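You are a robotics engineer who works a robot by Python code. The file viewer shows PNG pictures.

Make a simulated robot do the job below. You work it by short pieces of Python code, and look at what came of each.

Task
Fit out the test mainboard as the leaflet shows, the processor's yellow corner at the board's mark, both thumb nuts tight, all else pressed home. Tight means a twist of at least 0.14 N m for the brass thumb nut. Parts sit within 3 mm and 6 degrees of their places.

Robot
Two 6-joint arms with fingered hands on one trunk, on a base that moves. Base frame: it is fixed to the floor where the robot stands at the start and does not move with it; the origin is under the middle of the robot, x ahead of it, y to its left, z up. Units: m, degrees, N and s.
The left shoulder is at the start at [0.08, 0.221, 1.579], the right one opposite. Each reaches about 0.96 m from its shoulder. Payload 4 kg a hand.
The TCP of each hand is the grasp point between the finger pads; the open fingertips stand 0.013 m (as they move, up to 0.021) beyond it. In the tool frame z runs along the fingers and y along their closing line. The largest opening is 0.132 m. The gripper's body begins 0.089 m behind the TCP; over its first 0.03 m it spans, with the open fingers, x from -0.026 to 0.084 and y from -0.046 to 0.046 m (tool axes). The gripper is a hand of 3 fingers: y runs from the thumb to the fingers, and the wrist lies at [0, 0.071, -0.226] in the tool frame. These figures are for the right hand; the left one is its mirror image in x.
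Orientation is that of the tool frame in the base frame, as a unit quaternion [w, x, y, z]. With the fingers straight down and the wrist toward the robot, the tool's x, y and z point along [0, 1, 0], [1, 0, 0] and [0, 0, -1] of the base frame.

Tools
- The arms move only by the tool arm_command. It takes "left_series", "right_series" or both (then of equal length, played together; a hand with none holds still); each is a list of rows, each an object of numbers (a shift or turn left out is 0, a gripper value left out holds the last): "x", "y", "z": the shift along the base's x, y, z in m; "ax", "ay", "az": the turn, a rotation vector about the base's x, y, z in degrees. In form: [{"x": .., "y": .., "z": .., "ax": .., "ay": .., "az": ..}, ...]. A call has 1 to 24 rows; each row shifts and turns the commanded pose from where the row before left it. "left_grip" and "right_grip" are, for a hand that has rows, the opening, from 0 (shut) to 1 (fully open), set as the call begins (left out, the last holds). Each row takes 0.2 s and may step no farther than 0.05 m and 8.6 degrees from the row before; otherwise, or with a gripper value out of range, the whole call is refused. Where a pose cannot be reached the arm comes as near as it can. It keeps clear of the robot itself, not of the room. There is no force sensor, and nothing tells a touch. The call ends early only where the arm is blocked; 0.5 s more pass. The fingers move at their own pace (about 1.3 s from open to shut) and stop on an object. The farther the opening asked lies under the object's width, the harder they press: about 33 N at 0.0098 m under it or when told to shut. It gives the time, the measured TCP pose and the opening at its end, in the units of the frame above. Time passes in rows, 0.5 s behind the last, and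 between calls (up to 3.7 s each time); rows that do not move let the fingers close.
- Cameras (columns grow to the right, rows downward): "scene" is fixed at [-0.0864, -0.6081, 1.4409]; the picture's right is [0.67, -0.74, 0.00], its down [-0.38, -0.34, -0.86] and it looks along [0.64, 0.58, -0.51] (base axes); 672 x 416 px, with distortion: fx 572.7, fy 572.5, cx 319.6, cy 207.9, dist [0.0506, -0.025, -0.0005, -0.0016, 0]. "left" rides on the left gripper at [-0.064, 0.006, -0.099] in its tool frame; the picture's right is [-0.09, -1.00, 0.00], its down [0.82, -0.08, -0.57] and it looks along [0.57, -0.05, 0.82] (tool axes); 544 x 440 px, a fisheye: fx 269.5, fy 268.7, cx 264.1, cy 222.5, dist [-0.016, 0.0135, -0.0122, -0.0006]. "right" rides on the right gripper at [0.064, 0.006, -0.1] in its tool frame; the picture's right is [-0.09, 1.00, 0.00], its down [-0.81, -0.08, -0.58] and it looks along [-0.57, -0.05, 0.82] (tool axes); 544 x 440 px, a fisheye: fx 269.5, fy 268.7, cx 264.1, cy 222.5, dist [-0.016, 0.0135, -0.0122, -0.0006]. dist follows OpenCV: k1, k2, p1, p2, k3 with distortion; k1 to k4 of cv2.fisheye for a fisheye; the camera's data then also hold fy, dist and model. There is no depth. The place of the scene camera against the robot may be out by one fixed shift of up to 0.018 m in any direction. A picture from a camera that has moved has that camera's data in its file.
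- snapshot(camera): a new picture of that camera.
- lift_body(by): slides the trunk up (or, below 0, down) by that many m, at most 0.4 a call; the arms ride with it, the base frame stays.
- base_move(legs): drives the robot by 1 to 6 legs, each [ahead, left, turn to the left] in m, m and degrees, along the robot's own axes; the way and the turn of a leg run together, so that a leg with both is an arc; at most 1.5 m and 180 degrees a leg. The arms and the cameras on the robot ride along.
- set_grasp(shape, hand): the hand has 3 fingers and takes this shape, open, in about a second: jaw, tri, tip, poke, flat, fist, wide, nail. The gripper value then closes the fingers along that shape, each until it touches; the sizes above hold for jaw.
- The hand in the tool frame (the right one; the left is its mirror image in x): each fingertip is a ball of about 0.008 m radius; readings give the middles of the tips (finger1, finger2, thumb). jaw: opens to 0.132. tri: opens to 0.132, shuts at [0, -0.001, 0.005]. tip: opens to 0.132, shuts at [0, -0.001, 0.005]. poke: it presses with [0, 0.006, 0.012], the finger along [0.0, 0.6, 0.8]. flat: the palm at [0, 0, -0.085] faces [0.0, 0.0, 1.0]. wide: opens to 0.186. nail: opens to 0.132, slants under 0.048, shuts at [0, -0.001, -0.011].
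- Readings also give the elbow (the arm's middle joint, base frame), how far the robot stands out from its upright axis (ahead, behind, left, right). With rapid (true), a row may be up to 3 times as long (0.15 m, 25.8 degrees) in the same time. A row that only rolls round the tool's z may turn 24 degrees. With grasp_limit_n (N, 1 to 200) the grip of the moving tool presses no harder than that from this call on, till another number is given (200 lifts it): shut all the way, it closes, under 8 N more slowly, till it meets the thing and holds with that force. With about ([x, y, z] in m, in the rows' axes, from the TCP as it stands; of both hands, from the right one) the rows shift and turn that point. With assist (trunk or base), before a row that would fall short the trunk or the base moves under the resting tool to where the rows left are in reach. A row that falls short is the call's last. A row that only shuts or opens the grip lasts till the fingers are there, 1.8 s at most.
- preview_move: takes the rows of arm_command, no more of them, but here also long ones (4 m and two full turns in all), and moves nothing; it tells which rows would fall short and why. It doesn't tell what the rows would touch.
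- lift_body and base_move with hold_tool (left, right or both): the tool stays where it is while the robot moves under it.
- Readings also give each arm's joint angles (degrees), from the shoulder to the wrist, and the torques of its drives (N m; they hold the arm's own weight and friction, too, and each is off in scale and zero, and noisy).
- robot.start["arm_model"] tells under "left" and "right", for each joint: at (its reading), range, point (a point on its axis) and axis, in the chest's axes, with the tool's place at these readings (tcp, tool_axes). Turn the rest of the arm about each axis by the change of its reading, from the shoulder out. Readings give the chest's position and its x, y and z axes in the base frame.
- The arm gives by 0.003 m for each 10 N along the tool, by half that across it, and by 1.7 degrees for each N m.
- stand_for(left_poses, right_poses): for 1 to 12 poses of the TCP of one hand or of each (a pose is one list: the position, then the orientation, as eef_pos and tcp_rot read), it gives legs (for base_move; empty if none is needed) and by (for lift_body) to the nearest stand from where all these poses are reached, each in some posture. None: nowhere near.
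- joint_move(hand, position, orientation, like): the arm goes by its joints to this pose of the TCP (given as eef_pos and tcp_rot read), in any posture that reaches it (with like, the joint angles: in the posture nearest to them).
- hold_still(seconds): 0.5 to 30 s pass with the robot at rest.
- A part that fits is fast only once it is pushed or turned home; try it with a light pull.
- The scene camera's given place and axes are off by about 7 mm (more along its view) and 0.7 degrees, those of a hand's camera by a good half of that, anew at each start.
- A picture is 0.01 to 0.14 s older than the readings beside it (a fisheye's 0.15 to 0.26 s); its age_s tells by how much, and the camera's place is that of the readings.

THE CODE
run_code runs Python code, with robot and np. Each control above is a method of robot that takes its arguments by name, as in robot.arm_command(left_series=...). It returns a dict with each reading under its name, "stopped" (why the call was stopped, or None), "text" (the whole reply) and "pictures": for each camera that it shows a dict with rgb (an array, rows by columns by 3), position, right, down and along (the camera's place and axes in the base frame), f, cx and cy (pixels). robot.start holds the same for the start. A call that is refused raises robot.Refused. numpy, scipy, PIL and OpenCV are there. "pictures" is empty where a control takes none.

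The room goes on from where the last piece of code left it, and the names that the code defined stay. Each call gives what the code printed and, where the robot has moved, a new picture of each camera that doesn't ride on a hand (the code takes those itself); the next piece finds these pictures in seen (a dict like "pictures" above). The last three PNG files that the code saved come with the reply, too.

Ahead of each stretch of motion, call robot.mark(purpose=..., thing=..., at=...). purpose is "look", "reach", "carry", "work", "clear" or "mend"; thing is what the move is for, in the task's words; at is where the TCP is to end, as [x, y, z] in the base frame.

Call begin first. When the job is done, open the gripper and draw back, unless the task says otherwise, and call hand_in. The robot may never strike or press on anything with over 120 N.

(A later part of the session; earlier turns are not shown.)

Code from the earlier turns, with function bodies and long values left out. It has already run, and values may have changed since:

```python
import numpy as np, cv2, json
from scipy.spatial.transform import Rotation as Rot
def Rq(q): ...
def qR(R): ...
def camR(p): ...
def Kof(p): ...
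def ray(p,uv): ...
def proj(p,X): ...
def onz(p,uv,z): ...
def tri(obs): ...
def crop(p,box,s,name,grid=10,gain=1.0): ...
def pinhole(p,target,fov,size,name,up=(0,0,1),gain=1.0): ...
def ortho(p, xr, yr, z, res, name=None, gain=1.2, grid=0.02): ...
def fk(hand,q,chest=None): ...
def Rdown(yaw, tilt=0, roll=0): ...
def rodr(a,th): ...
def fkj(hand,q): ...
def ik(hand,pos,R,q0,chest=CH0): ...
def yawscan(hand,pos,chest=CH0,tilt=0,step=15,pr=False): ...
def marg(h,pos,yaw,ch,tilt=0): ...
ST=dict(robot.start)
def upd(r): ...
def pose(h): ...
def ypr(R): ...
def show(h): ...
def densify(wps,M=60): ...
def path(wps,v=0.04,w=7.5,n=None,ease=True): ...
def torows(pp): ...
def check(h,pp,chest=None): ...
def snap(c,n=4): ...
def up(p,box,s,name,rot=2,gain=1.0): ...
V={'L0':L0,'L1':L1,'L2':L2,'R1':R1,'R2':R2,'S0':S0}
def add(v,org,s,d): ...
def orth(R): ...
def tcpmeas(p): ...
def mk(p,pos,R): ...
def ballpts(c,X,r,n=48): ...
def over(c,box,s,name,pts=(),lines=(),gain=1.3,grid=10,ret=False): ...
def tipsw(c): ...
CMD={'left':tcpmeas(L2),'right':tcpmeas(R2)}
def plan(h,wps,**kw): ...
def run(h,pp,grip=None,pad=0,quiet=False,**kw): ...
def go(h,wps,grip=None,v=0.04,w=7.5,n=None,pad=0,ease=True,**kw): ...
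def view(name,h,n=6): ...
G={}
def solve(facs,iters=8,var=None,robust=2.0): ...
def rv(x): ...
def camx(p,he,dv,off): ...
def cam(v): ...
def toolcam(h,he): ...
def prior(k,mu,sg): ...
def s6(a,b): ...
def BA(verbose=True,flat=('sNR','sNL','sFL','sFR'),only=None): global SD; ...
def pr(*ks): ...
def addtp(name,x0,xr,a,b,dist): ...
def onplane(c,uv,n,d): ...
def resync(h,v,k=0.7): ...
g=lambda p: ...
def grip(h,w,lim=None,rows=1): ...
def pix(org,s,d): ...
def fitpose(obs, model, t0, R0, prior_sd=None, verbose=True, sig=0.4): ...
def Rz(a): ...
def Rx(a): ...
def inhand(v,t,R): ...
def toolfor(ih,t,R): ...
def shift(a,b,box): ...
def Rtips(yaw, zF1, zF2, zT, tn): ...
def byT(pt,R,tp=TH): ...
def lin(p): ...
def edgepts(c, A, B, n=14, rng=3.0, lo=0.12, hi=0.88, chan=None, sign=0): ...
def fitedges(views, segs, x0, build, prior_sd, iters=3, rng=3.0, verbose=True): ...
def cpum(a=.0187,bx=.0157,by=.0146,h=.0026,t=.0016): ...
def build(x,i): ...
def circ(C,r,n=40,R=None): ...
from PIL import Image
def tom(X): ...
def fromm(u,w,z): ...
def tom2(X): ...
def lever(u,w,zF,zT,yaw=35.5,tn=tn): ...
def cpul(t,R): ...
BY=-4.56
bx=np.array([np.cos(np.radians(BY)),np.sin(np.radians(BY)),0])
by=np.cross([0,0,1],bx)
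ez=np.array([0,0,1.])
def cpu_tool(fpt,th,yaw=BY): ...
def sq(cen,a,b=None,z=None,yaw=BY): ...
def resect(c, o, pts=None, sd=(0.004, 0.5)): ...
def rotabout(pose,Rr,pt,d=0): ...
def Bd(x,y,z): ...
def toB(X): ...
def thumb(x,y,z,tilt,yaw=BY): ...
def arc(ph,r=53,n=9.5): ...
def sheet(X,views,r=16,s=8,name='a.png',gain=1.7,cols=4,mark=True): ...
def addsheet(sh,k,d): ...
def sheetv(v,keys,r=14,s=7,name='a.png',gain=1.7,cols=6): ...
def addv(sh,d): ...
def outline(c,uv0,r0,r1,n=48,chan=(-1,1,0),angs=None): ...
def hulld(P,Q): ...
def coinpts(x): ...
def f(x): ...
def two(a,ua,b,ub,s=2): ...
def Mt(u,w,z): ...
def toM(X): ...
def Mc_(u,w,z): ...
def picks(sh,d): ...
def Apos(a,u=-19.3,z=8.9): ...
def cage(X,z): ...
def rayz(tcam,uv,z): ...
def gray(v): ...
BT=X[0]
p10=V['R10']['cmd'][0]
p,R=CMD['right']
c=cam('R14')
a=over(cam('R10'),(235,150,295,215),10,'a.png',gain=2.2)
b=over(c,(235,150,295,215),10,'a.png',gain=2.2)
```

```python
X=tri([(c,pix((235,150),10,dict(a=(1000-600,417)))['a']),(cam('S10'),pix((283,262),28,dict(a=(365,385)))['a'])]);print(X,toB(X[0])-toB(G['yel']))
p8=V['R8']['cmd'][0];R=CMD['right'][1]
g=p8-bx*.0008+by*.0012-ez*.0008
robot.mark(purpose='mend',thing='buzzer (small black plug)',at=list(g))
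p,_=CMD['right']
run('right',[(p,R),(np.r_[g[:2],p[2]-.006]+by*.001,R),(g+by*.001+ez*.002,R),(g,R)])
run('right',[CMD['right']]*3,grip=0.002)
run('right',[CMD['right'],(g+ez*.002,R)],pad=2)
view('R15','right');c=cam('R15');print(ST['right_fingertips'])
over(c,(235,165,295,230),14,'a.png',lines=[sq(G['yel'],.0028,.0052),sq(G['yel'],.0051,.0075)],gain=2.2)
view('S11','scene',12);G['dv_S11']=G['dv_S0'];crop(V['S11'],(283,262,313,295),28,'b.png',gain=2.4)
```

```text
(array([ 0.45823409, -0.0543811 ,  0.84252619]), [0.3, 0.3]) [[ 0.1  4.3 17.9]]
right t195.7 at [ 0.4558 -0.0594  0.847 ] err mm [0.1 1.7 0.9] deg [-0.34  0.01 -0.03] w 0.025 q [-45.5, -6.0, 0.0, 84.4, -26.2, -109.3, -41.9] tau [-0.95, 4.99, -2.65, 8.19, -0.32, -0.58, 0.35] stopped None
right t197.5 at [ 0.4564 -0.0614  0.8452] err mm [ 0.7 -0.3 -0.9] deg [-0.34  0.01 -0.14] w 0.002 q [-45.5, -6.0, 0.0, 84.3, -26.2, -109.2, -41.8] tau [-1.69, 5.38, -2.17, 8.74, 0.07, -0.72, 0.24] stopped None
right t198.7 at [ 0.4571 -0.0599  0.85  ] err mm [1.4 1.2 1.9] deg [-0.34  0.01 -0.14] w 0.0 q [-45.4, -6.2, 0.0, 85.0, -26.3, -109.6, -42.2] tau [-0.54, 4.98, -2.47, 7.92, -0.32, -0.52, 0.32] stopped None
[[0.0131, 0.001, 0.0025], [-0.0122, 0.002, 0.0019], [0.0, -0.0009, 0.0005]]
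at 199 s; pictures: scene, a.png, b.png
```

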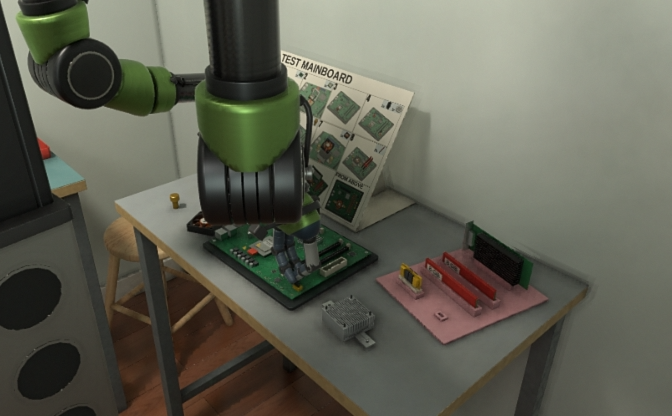

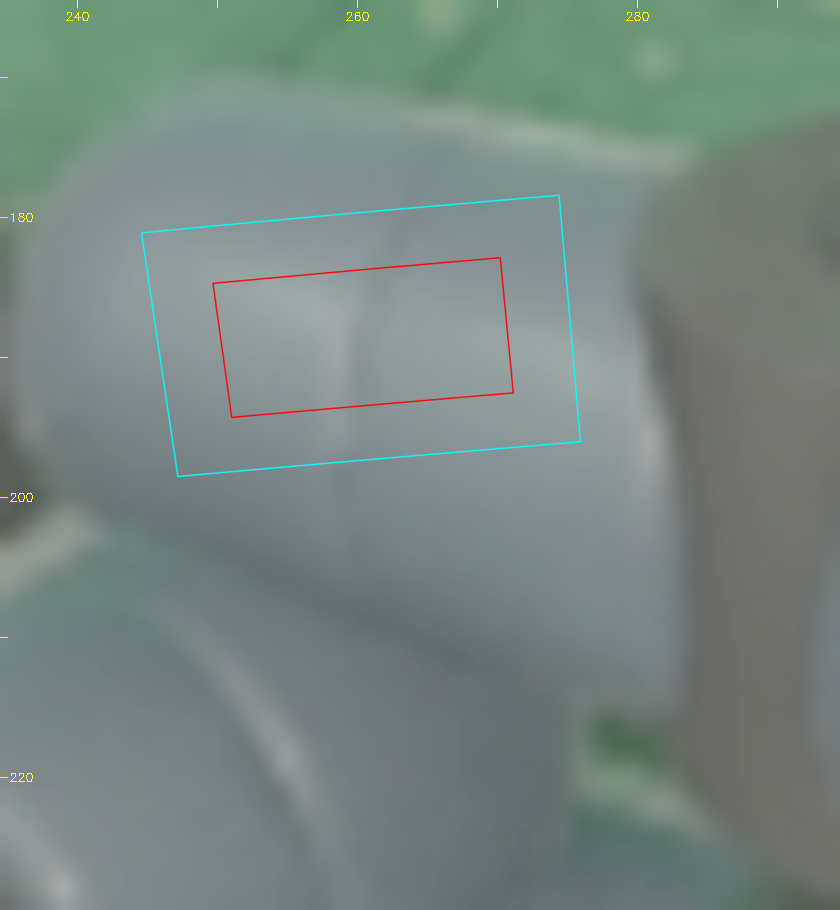

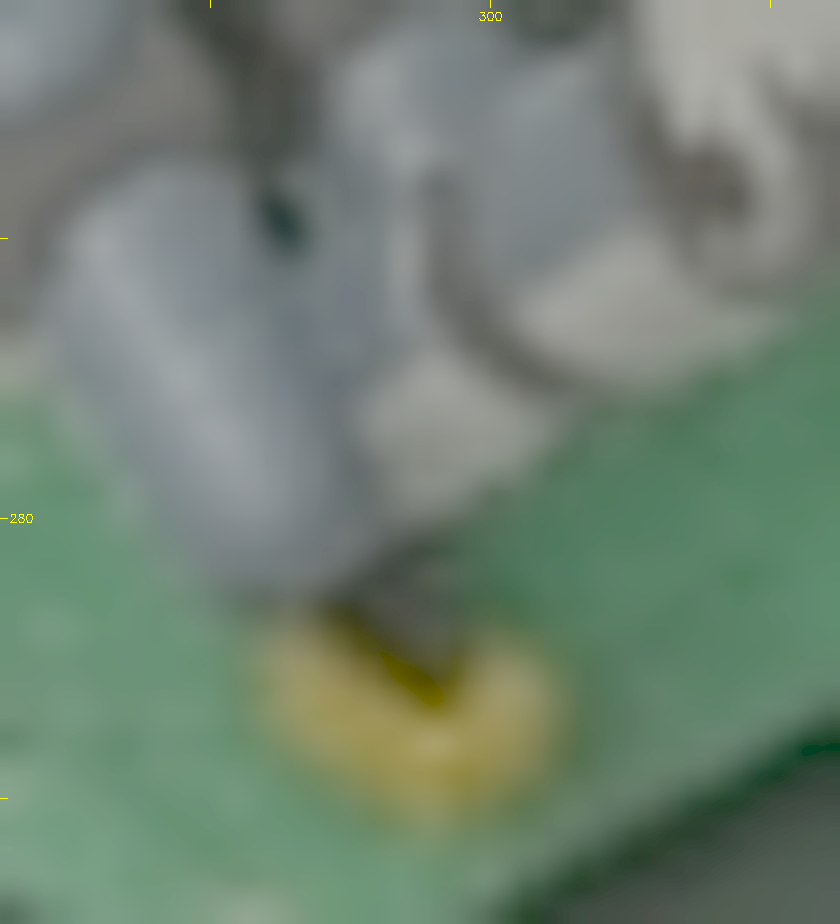

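```python
crop(V['R15'],(200,130,380,290),6,'a.png',gain=2.0)
crop(V['S11'],(265,245,325,300),18,'b.png',gain=2.2)
view('L75','left',12);cl=cam('L75');u=proj(cl,G['yel']+ez*.01)[0];print(u)
Image.fromarray(V['L75']['rgb']).resize((1088,880),Image.LANCZOS).save('c.png')
print(toB(tipsw(c))-toB(G['yel']))
```

```text
[-59.39793637  76.15353863]
[[-13.5  -0.8  21. ]
 [ 11.8   0.2  21.6]
 [ -0.4  -2.7  23. ]]
at 199 s; pictures: a.png, b.png, c.png
```

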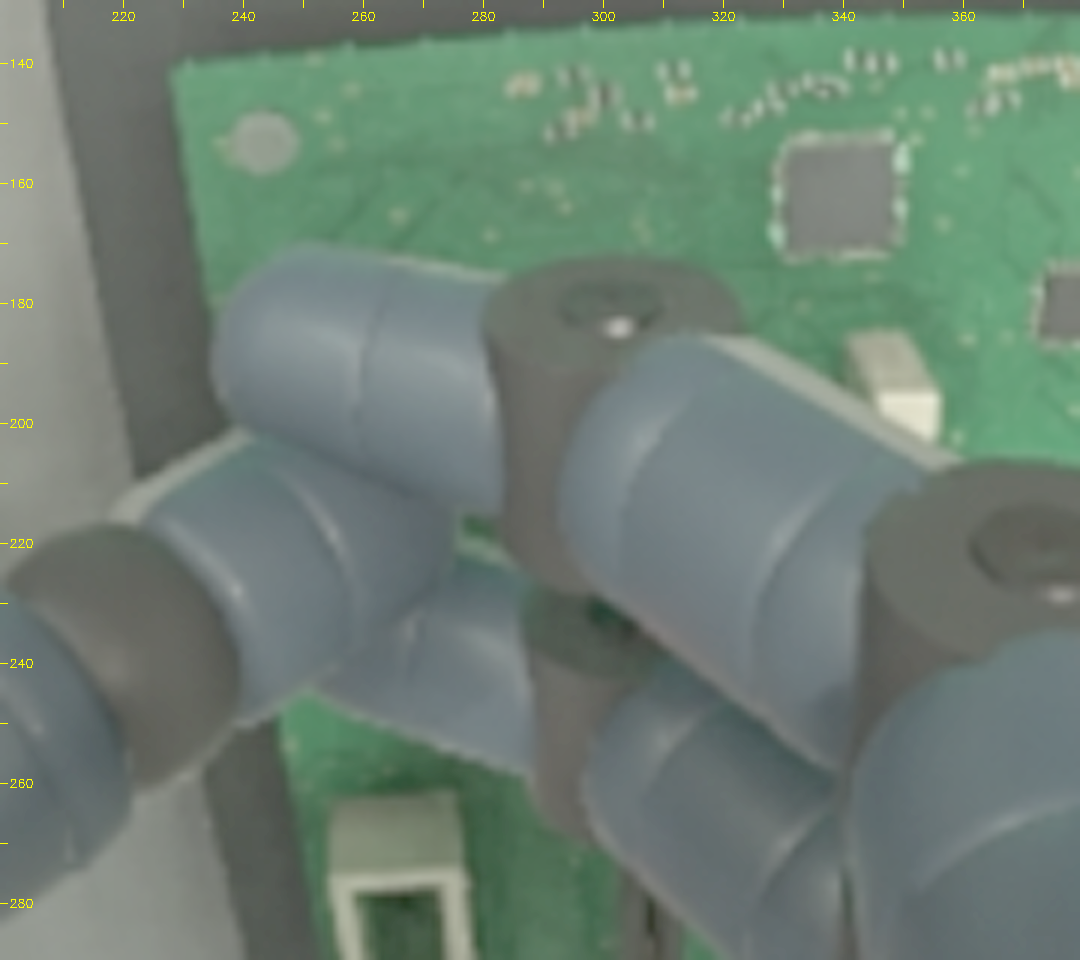

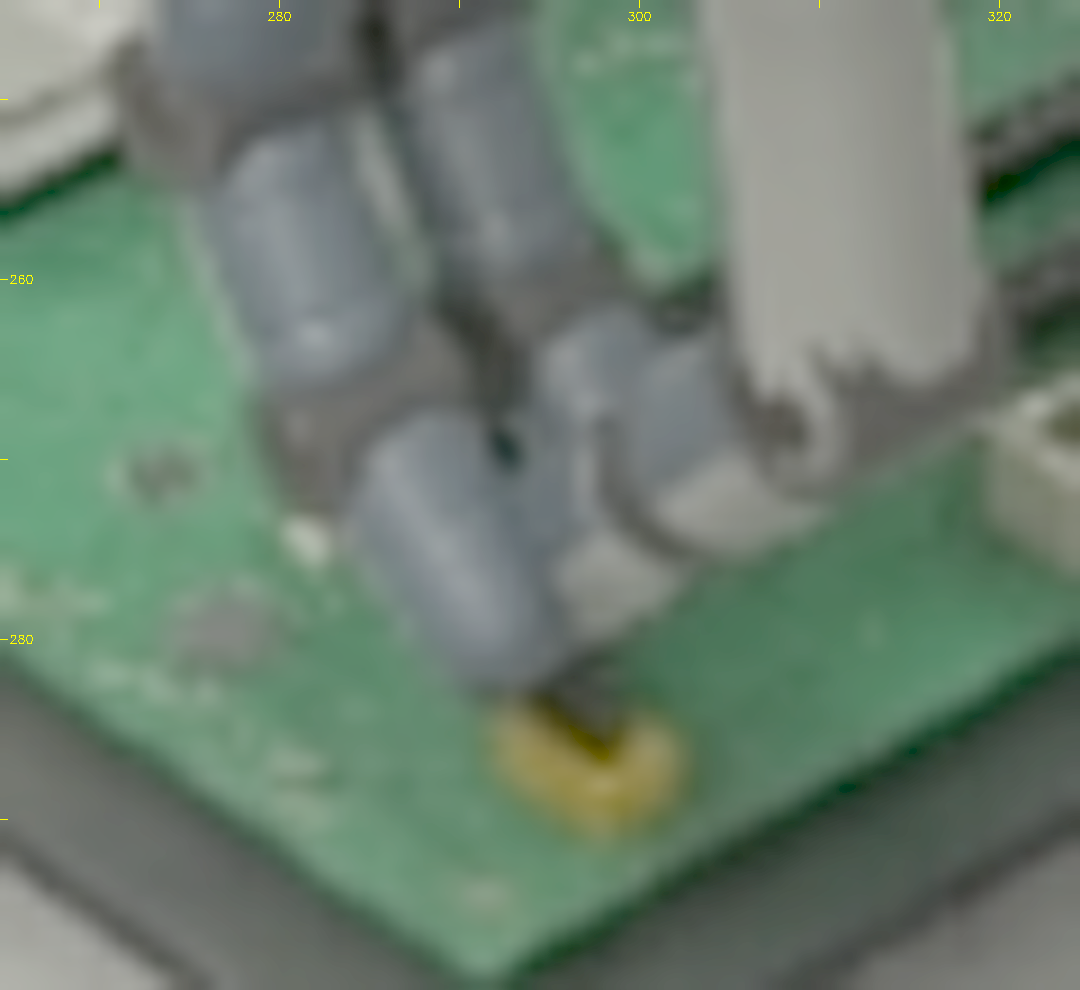

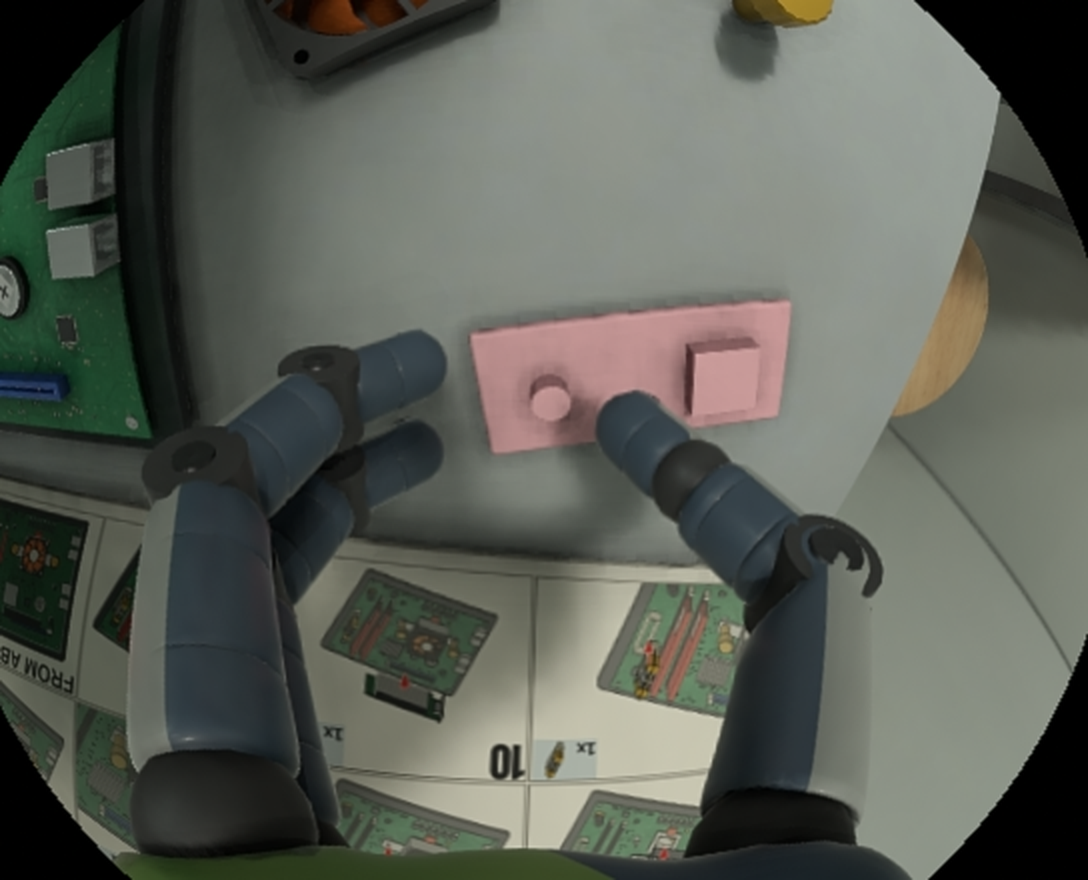

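```python
import inspect
robot.mark(purpose='mend',thing='buzzer',at=[0.4564,-0.0624,0.8629])
p10,R10=V['R10']['cmd']
go('right',[(p10,R10)],n=2)
grip('right',0.026,rows=3)
view('R16','right')
V['S12']=snap('scene',6); G['dv_S12']=G['dv_S0']
c=cam('R16'); print(proj(c,np.array([G['yel']])))
cs=cam('S12'); print(proj(cs,np.array([G['yel']])))
```

```text
right t199.8 at [ 0.4577 -0.0632  0.8638] err mm [ 1.3 -0.8  0.9] deg [-0.34  0.01 -0.14] w 0.0 q [-45.0, -6.9, 0.0, 88.2, -26.9, -111.8, -43.7] tau [-0.84, 4.38, -2.49, 8.49, -0.31, -0.57, 0.34] stopped None
right t201.1 w 0.0273 tips [[0.0121, 0.0208, 0.0058], [-0.0108, 0.0216, 0.0043], [-0.0001, -0.0218, 0.0048]] at [0.4577, -0.0631, 0.8637] stopped None
[[265.25029163 175.23240566]]
[[297.16139848 284.88472363]]
at 201 s; pictures: scene
```

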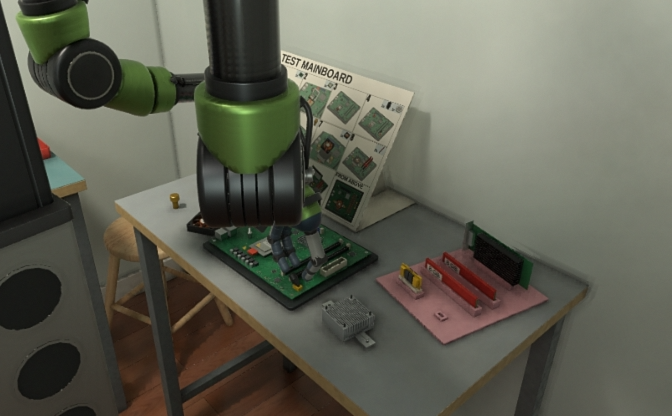

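```python
Y=G['yel']; 
def buz(z0,z1,dx=0,dy=0):
    return [circ(np.array([Y[0]+dx,Y[1]+dy,z1]),0.006),circ(np.array([Y[0]+dx,Y[1]+dy,z0]),0.006)]
over(cam('R16'),(215,120,315,220),9,'a.png',lines=buz(0.8295,0.8415),gain=1.8)
crop(cam('R16'),(215,120,315,220),9,'b.png',gain=1.8)
crop(cam('S12'),(272,255,322,305),16,'c.png',gain=1.8)
```

```text
at 201 s; pictures: a.png, b.png, c.png
```

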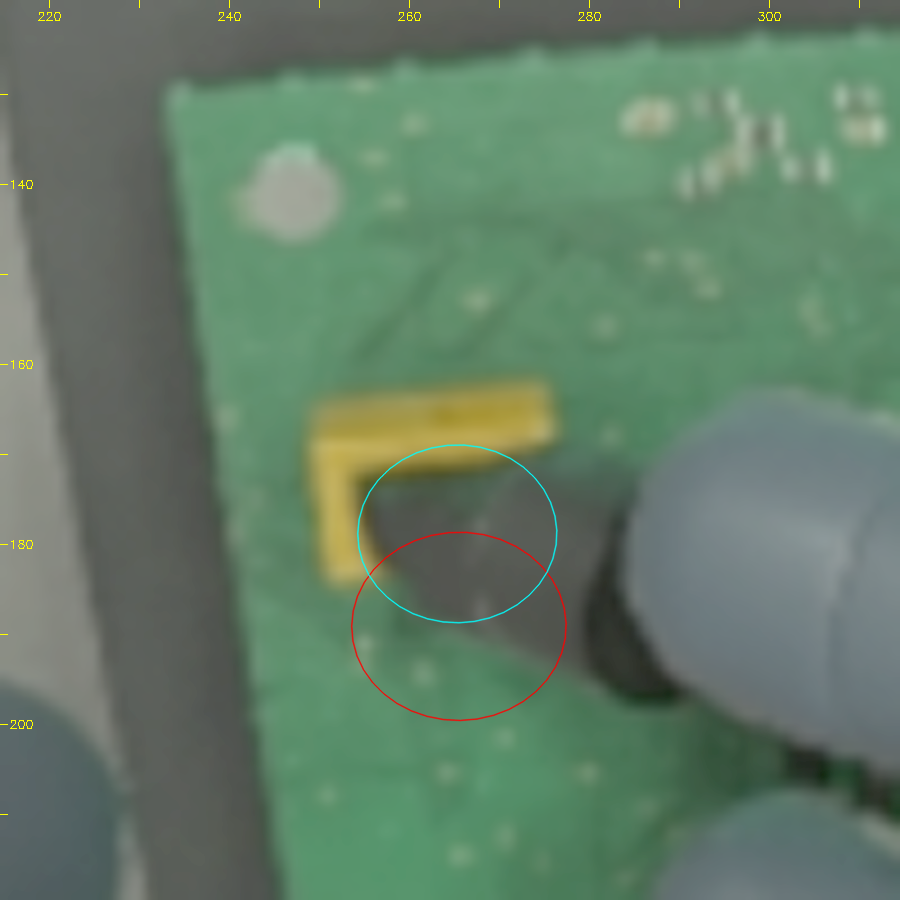

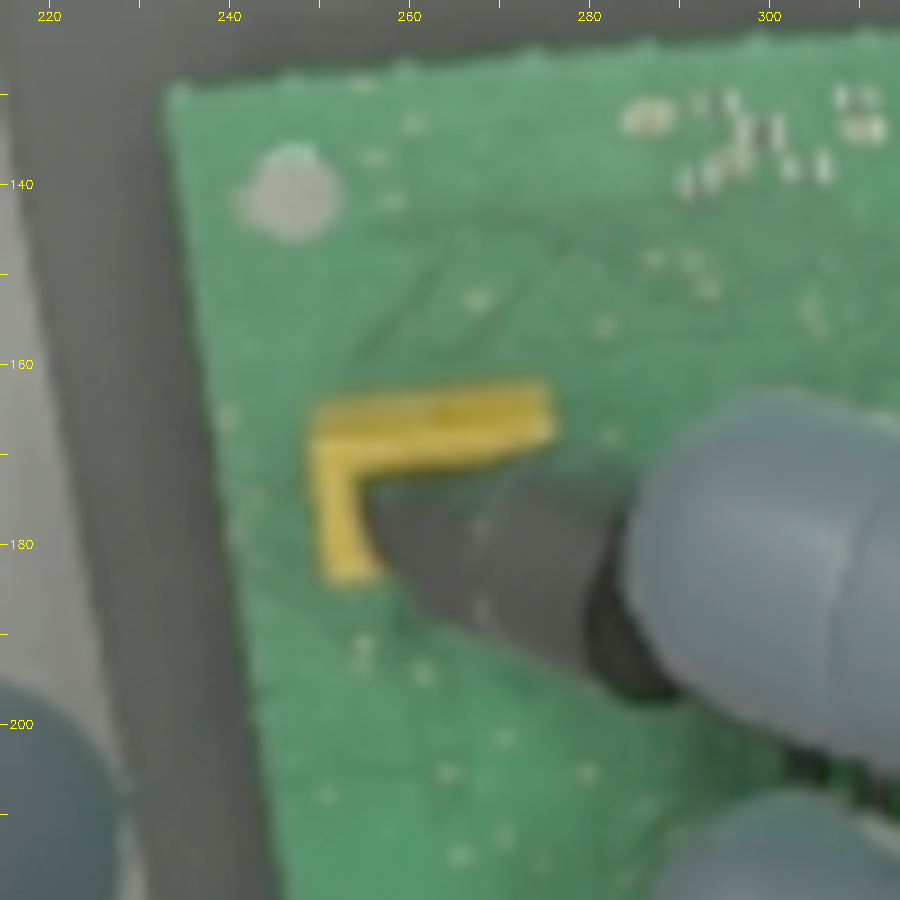

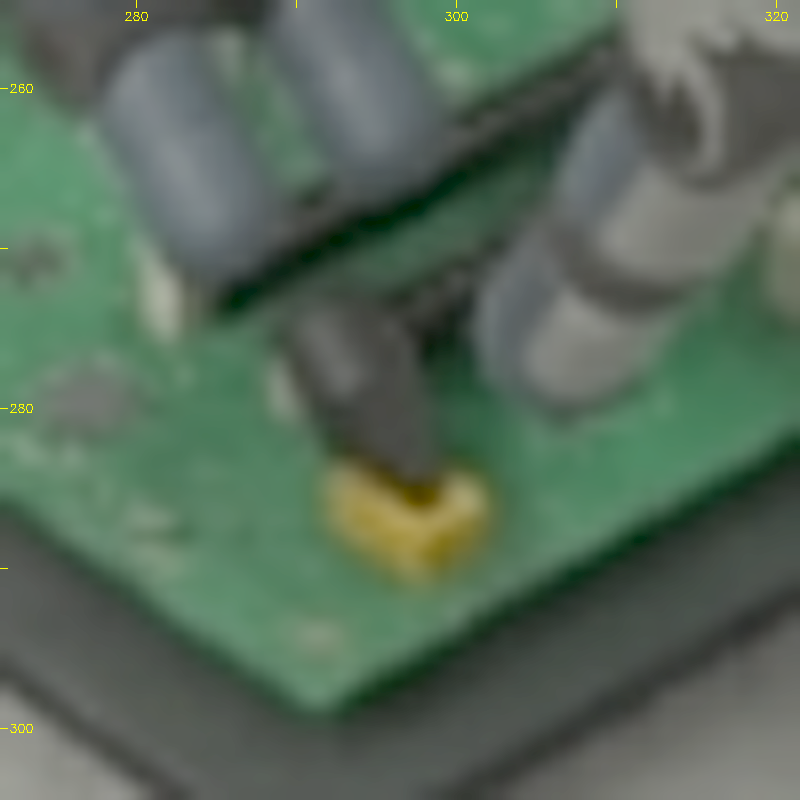

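```python
def buzmodel(foot,R,L=0.0227,Lc=0.012,a=0.0048,b=0.0098):
    ls=[]
    for z in (L,L-Lc):
        t=np.linspace(0,2*np.pi,40); ls.append(foot+ (R@np.c_[0.006*np.cos(t),0.006*np.sin(t),np.full(40,z)].T).T)
    q=np.array([[a/2,b/2],[a/2,-b/2],[-a/2,-b/2],[-a/2,b/2],[a/2,b/2]])
    ls.append(foot+(R@np.c_[q,np.zeros(5)].T).T)
    for k in range(4): ls.append(foot+(R@np.array([[*q[k],0],[*q[k],L-Lc]]).T).T)
    return ls
def Rlean(ly,lx=0): return Rz(BY)@Rot.from_euler('xy',[-ly,lx],degrees=True).as_matrix()
c=cam('R16');cs=cam('S12')
# header corners in both views for offset
hd=sq(Y,0.0046*2,0.0070*2,z=Y[2]) if False else None
for ly,fy,fz in [(30,0.0005,0.8235)]:
    foot=np.array([Y[0],Y[1]+fy,fz]); m=buzmodel(foot,Rlean(ly))
    hd=[np.array([Y+Rz(BY)@np.array([sx*0.0048,sy*0.0072,0]) for sx,sy in [(1,1),(1,-1),(-1,-1),(-1,1),(1,1)]])]
    over(c,(235,150,305,210),13,'a.png',lines=m+hd,gain=1.8)
    over(cs,(277,262,317,297),22,'b.png',lines=m+hd,gain=1.8)
```

```text
at 201 s; pictures: a.png, b.png
```

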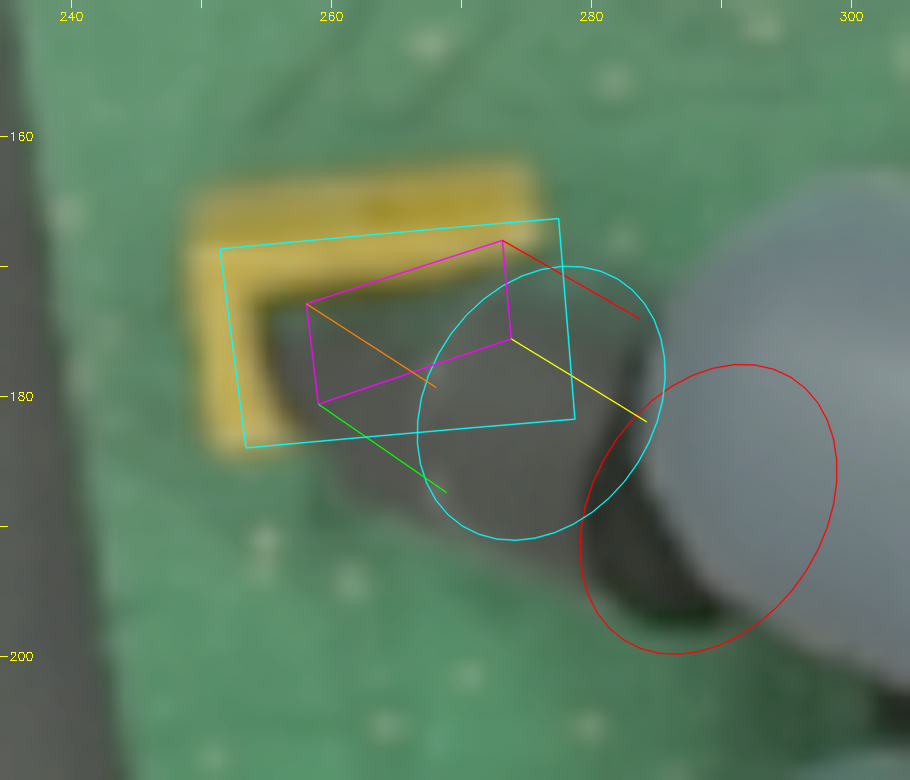

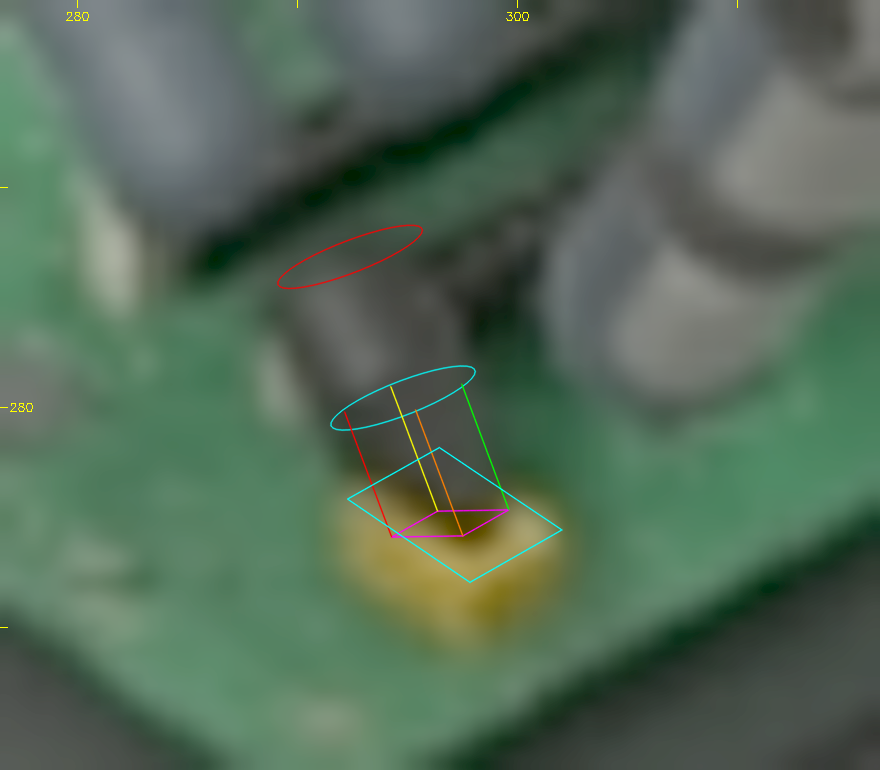

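```python
for v in ['R10','R14','R16']:
    c=cam(v); print(v,(c['tcp'][0]-V[v]['cmd'][0])*1e3, [ (Rz(-BY)@(t-Y)*1e3).round(1) for t in tipsw(c)], G.get('dv_'+v))
print(shift(V['R14'],V['R16'],(215,110,300,160)), shift(V['R10'],V['R16'],(215,110,300,160)))
print((Rz(-BY)@(G['r1n']-Y)*1e3).round(1))
crop(cam('R16'),(150,80,400,300),4,'a.png',gain=1.6)
crop(cam('R14'),(235,150,305,210),13,'b.png',gain=1.8)
```

```text
R10 [ 1.75714356  0.72193874 -0.8910704 ] [array([-10.8,  11.8,  32.4]), array([13.1, 11.9, 31.5]), array([  1.5, -19.2,  32.6])] [-0.00086598  0.0005397  -0.00034546  0.00011624  0.00093992  0.00052581]
R14 [ 0.4567379  -0.69818428 -0.88985287] [array([-12.4,  17. ,  32. ]), array([11.6, 16.2, 32.2]), array([ -0.6, -26.7,  33.7])] None
R16 [ 0.8390323  -0.60150638  0.58646029] [array([-12.2,  16.4,  32.9]), array([10.7, 17.2, 34.4]), array([ -0.1, -26.2,  34.1])] None
(array([-1.29, -0.92], dtype=float32), 0.988) (array([1.05, 0.53], dtype=float32), 0.985)
[ 6.6 25.1  4.7]
at 201 s; pictures: a.png, b.png
```

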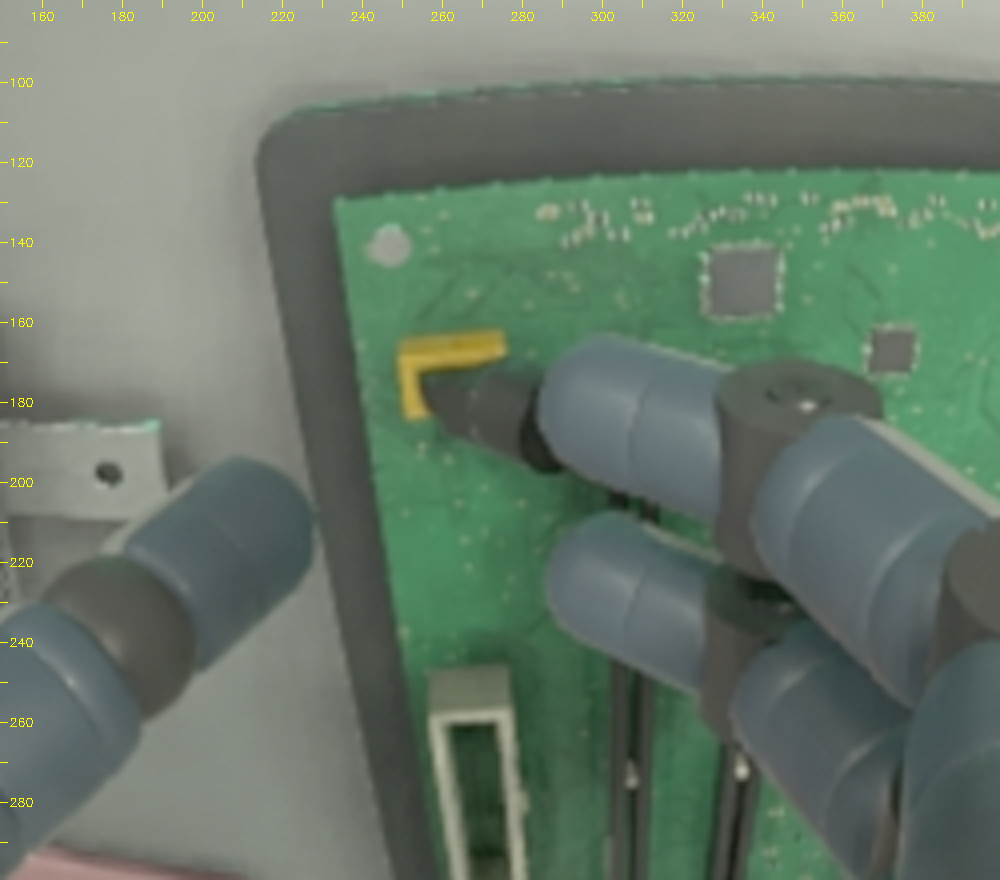

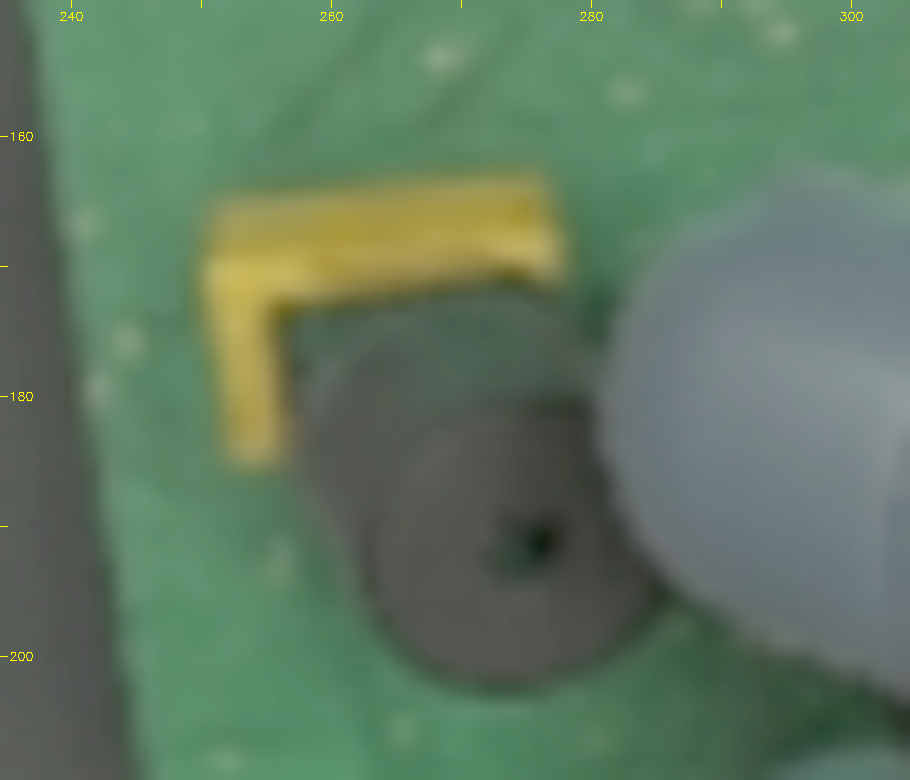

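```python
robot.mark(purpose='mend',thing='buzzer',at=[0.4565,-0.061,0.842])
pA=p10+by*0.0014+np.array([0,0,-0.0210])
go('right',[(p10+by*0.0014+np.array([0,0,-0.008]),R10),(pA,R10)],n=3,pad=2)
view('R17','right'); V['S13']=snap('scene',6); G['dv_S13']=G['dv_S0']
c=cam('R17'); print([ (Rz(-BY)@(t-Y)*1e3).round(1) for t in tipsw(c)])
foot=Y+Rz(BY)@np.array([0,-0.002,-0.0021]); m=buzmodel(foot,Rlean(33))
over(c,(220,160,320,240),9,'a.png',lines=m+hd,gain=1.8)
crop(c,(220,160,320,240),9,'b.png',gain=1.8)
crop(cam('S13'),(272,255,322,305),16,'c.png',gain=1.8)
```

```text
right t202.3 at [ 0.4563 -0.061   0.8423] err mm [-0.2  0.   0.4] deg [-0.34  0.01 -0.14] w 0.0278 q [-45.2, -5.9, 0.0, 83.8, -26.3, -108.7, -41.9] tau [-0.47, 5.11, -2.38, 7.94, -0.4, -0.44, 0.34] stopped None
[array([-13.2,  18.9,  12.8]), array([ 9.7, 18.3, 13.3]), array([ -1.1, -25.1,  13.1])]
at 202 s; pictures: scene, a.png, b.png, c.png
```

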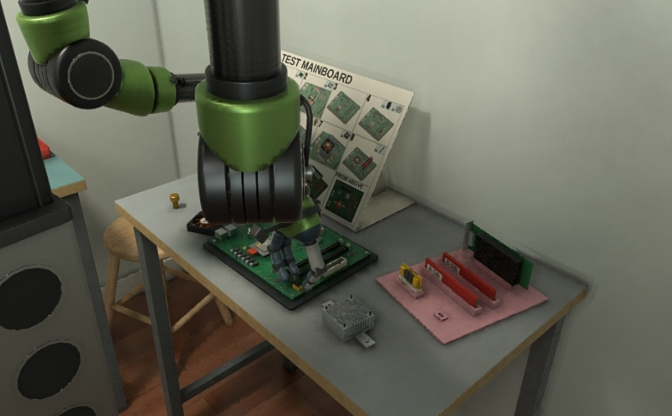

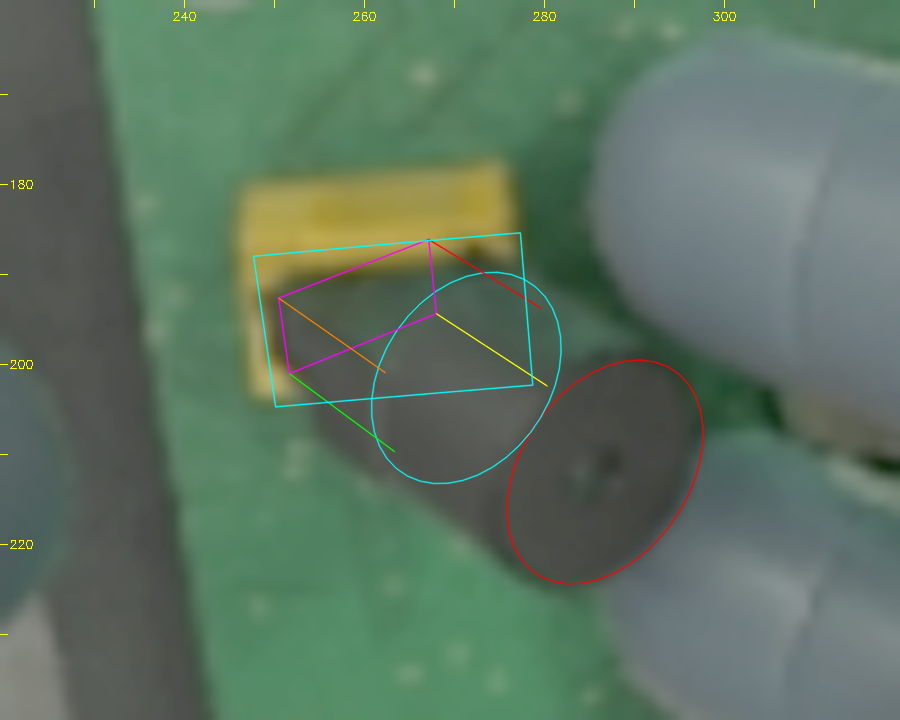

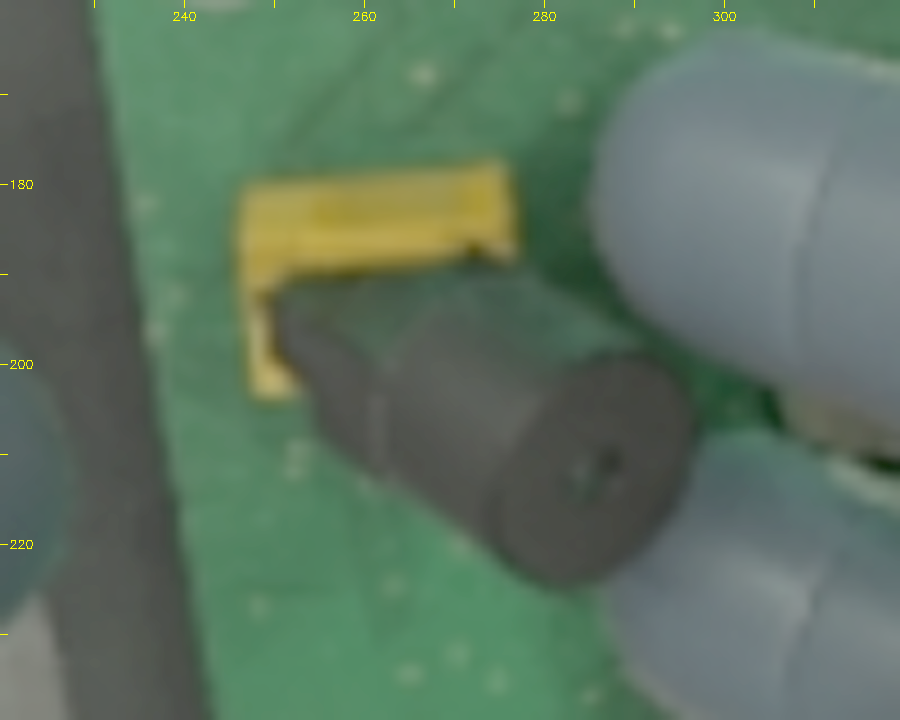

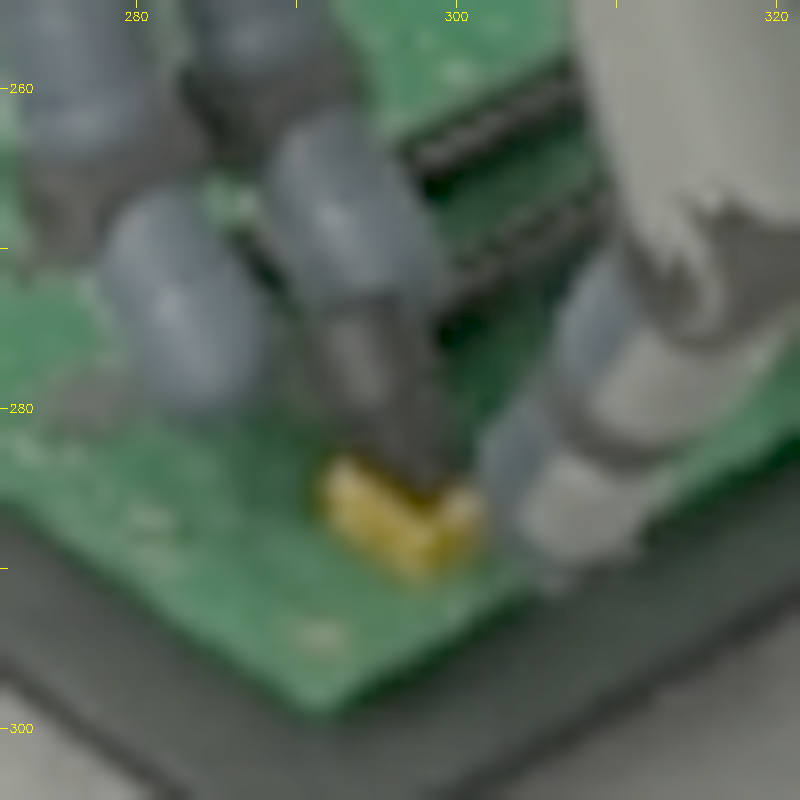

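```python
robot.mark(purpose='mend',thing='buzzer',at=[0.4564,-0.0624,0.8422])
pB=pA-by*0.0014+np.array([0,0,0.0003])
go('right',[(pB,R10)],grip=0.0055,n=2,pad=2)
print(ST['right_fingertips'])
view('R18','right'); V['S14']=snap('scene',6); G['dv_S14']=G['dv_S0']
c=cam('R18'); print([ (Rz(-BY)@(t-Y)*1e3).round(1) for t in tipsw(c)])
foot=Y+Rz(BY)@np.array([0,0,-0.003]); m=buzmodel(foot,Rlean(0))
over(c,(220,160,320,240),9,'a.png',lines=m+hd,gain=1.8)
crop(c,(220,160,320,240),9,'b.png',gain=1.8)
crop(cam('S14'),(272,255,322,305),16,'c.png',gain=1.8)
```

```text
right t204.3 at [ 0.4569 -0.0632  0.8433] err mm [ 0.5 -0.8  1.1] deg [-0.34  0.01 -0.14] w 0.005 q [-45.0, -6.0, 0.0, 83.8, -26.3, -108.6, -42.0] tau [-1.13, 4.75, -1.85, 7.92, -0.32, -0.49, 0.31] stopped None
[[0.0121, 0.0109, 0.0054], [-0.0125, 0.0113, 0.0068], [0.0003, -0.0119, 0.0035]]
[array([-12.5,   6.2,  12.4]), array([12.1,  6.6, 11. ]), array([ -0.7, -16.6,  14.4])]
at 205 s; pictures: scene, a.png, b.png, c.png
```

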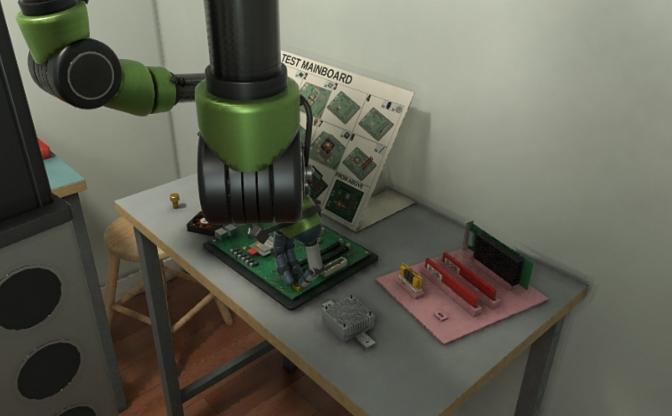

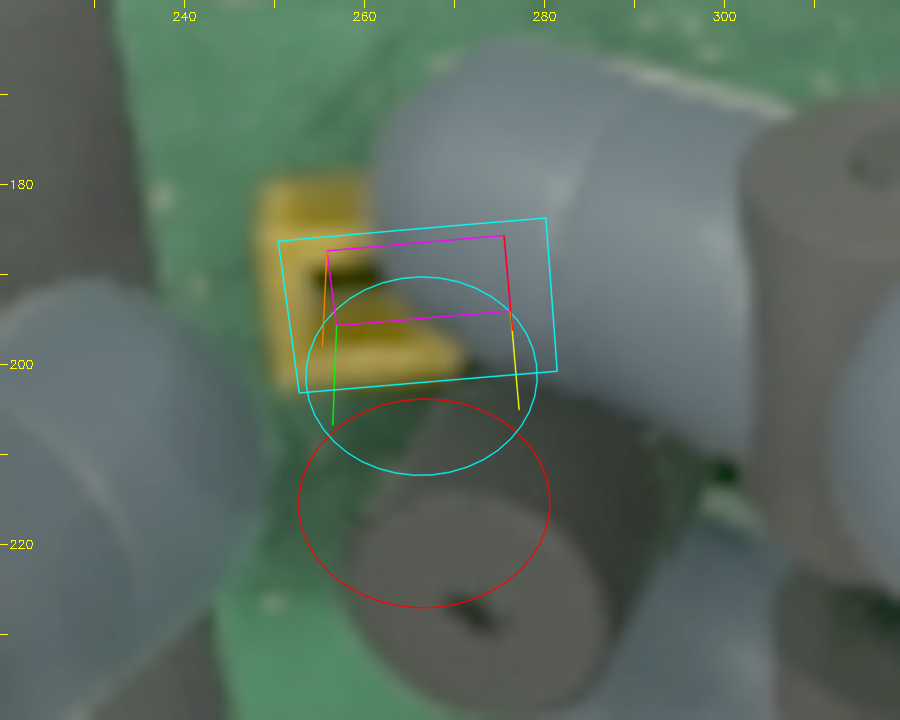

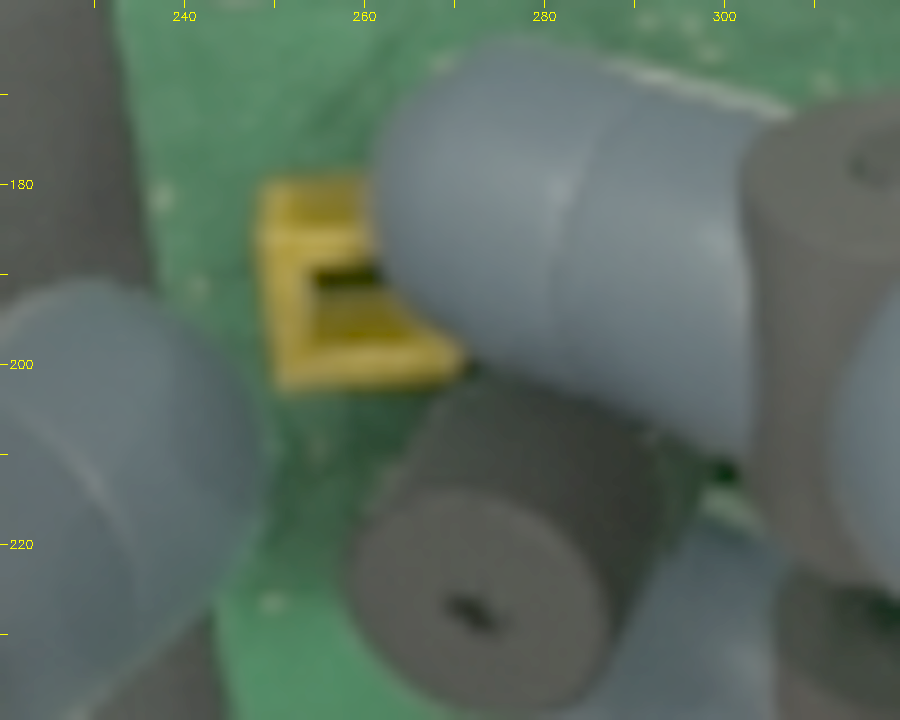

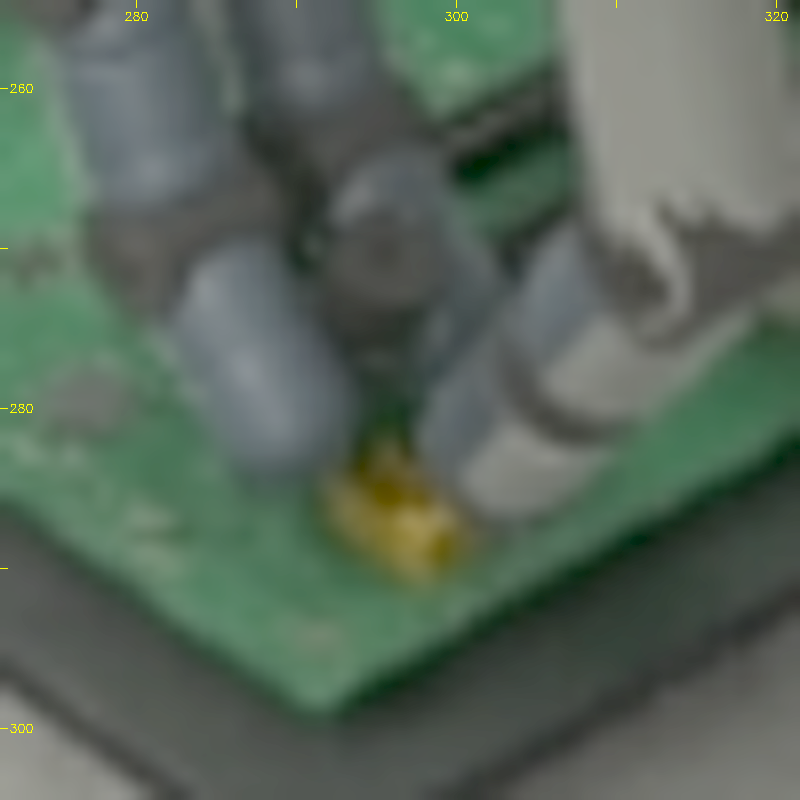

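```python
c=cam('R18');cs=cam('S14')
crop(c,(240,180,320,260),11,'a.png',gain=2.2)
crop(cs,(282,258,310,286),30,'b.png',gain=2.4)
X=tri([(c,(272,227.5)),(cs,(295.4,270.3))]); print(X)
X=X[0] if isinstance(X,tuple) else X
print(Rz(-BY)@(X-Y)*1e3)
```

```text
(array([ 0.45642505, -0.05638476,  0.85520112]), [0.0, 0.0])
[-1.52389425  2.12420496 30.55830954]
at 205 s; pictures: a.png, b.png
```

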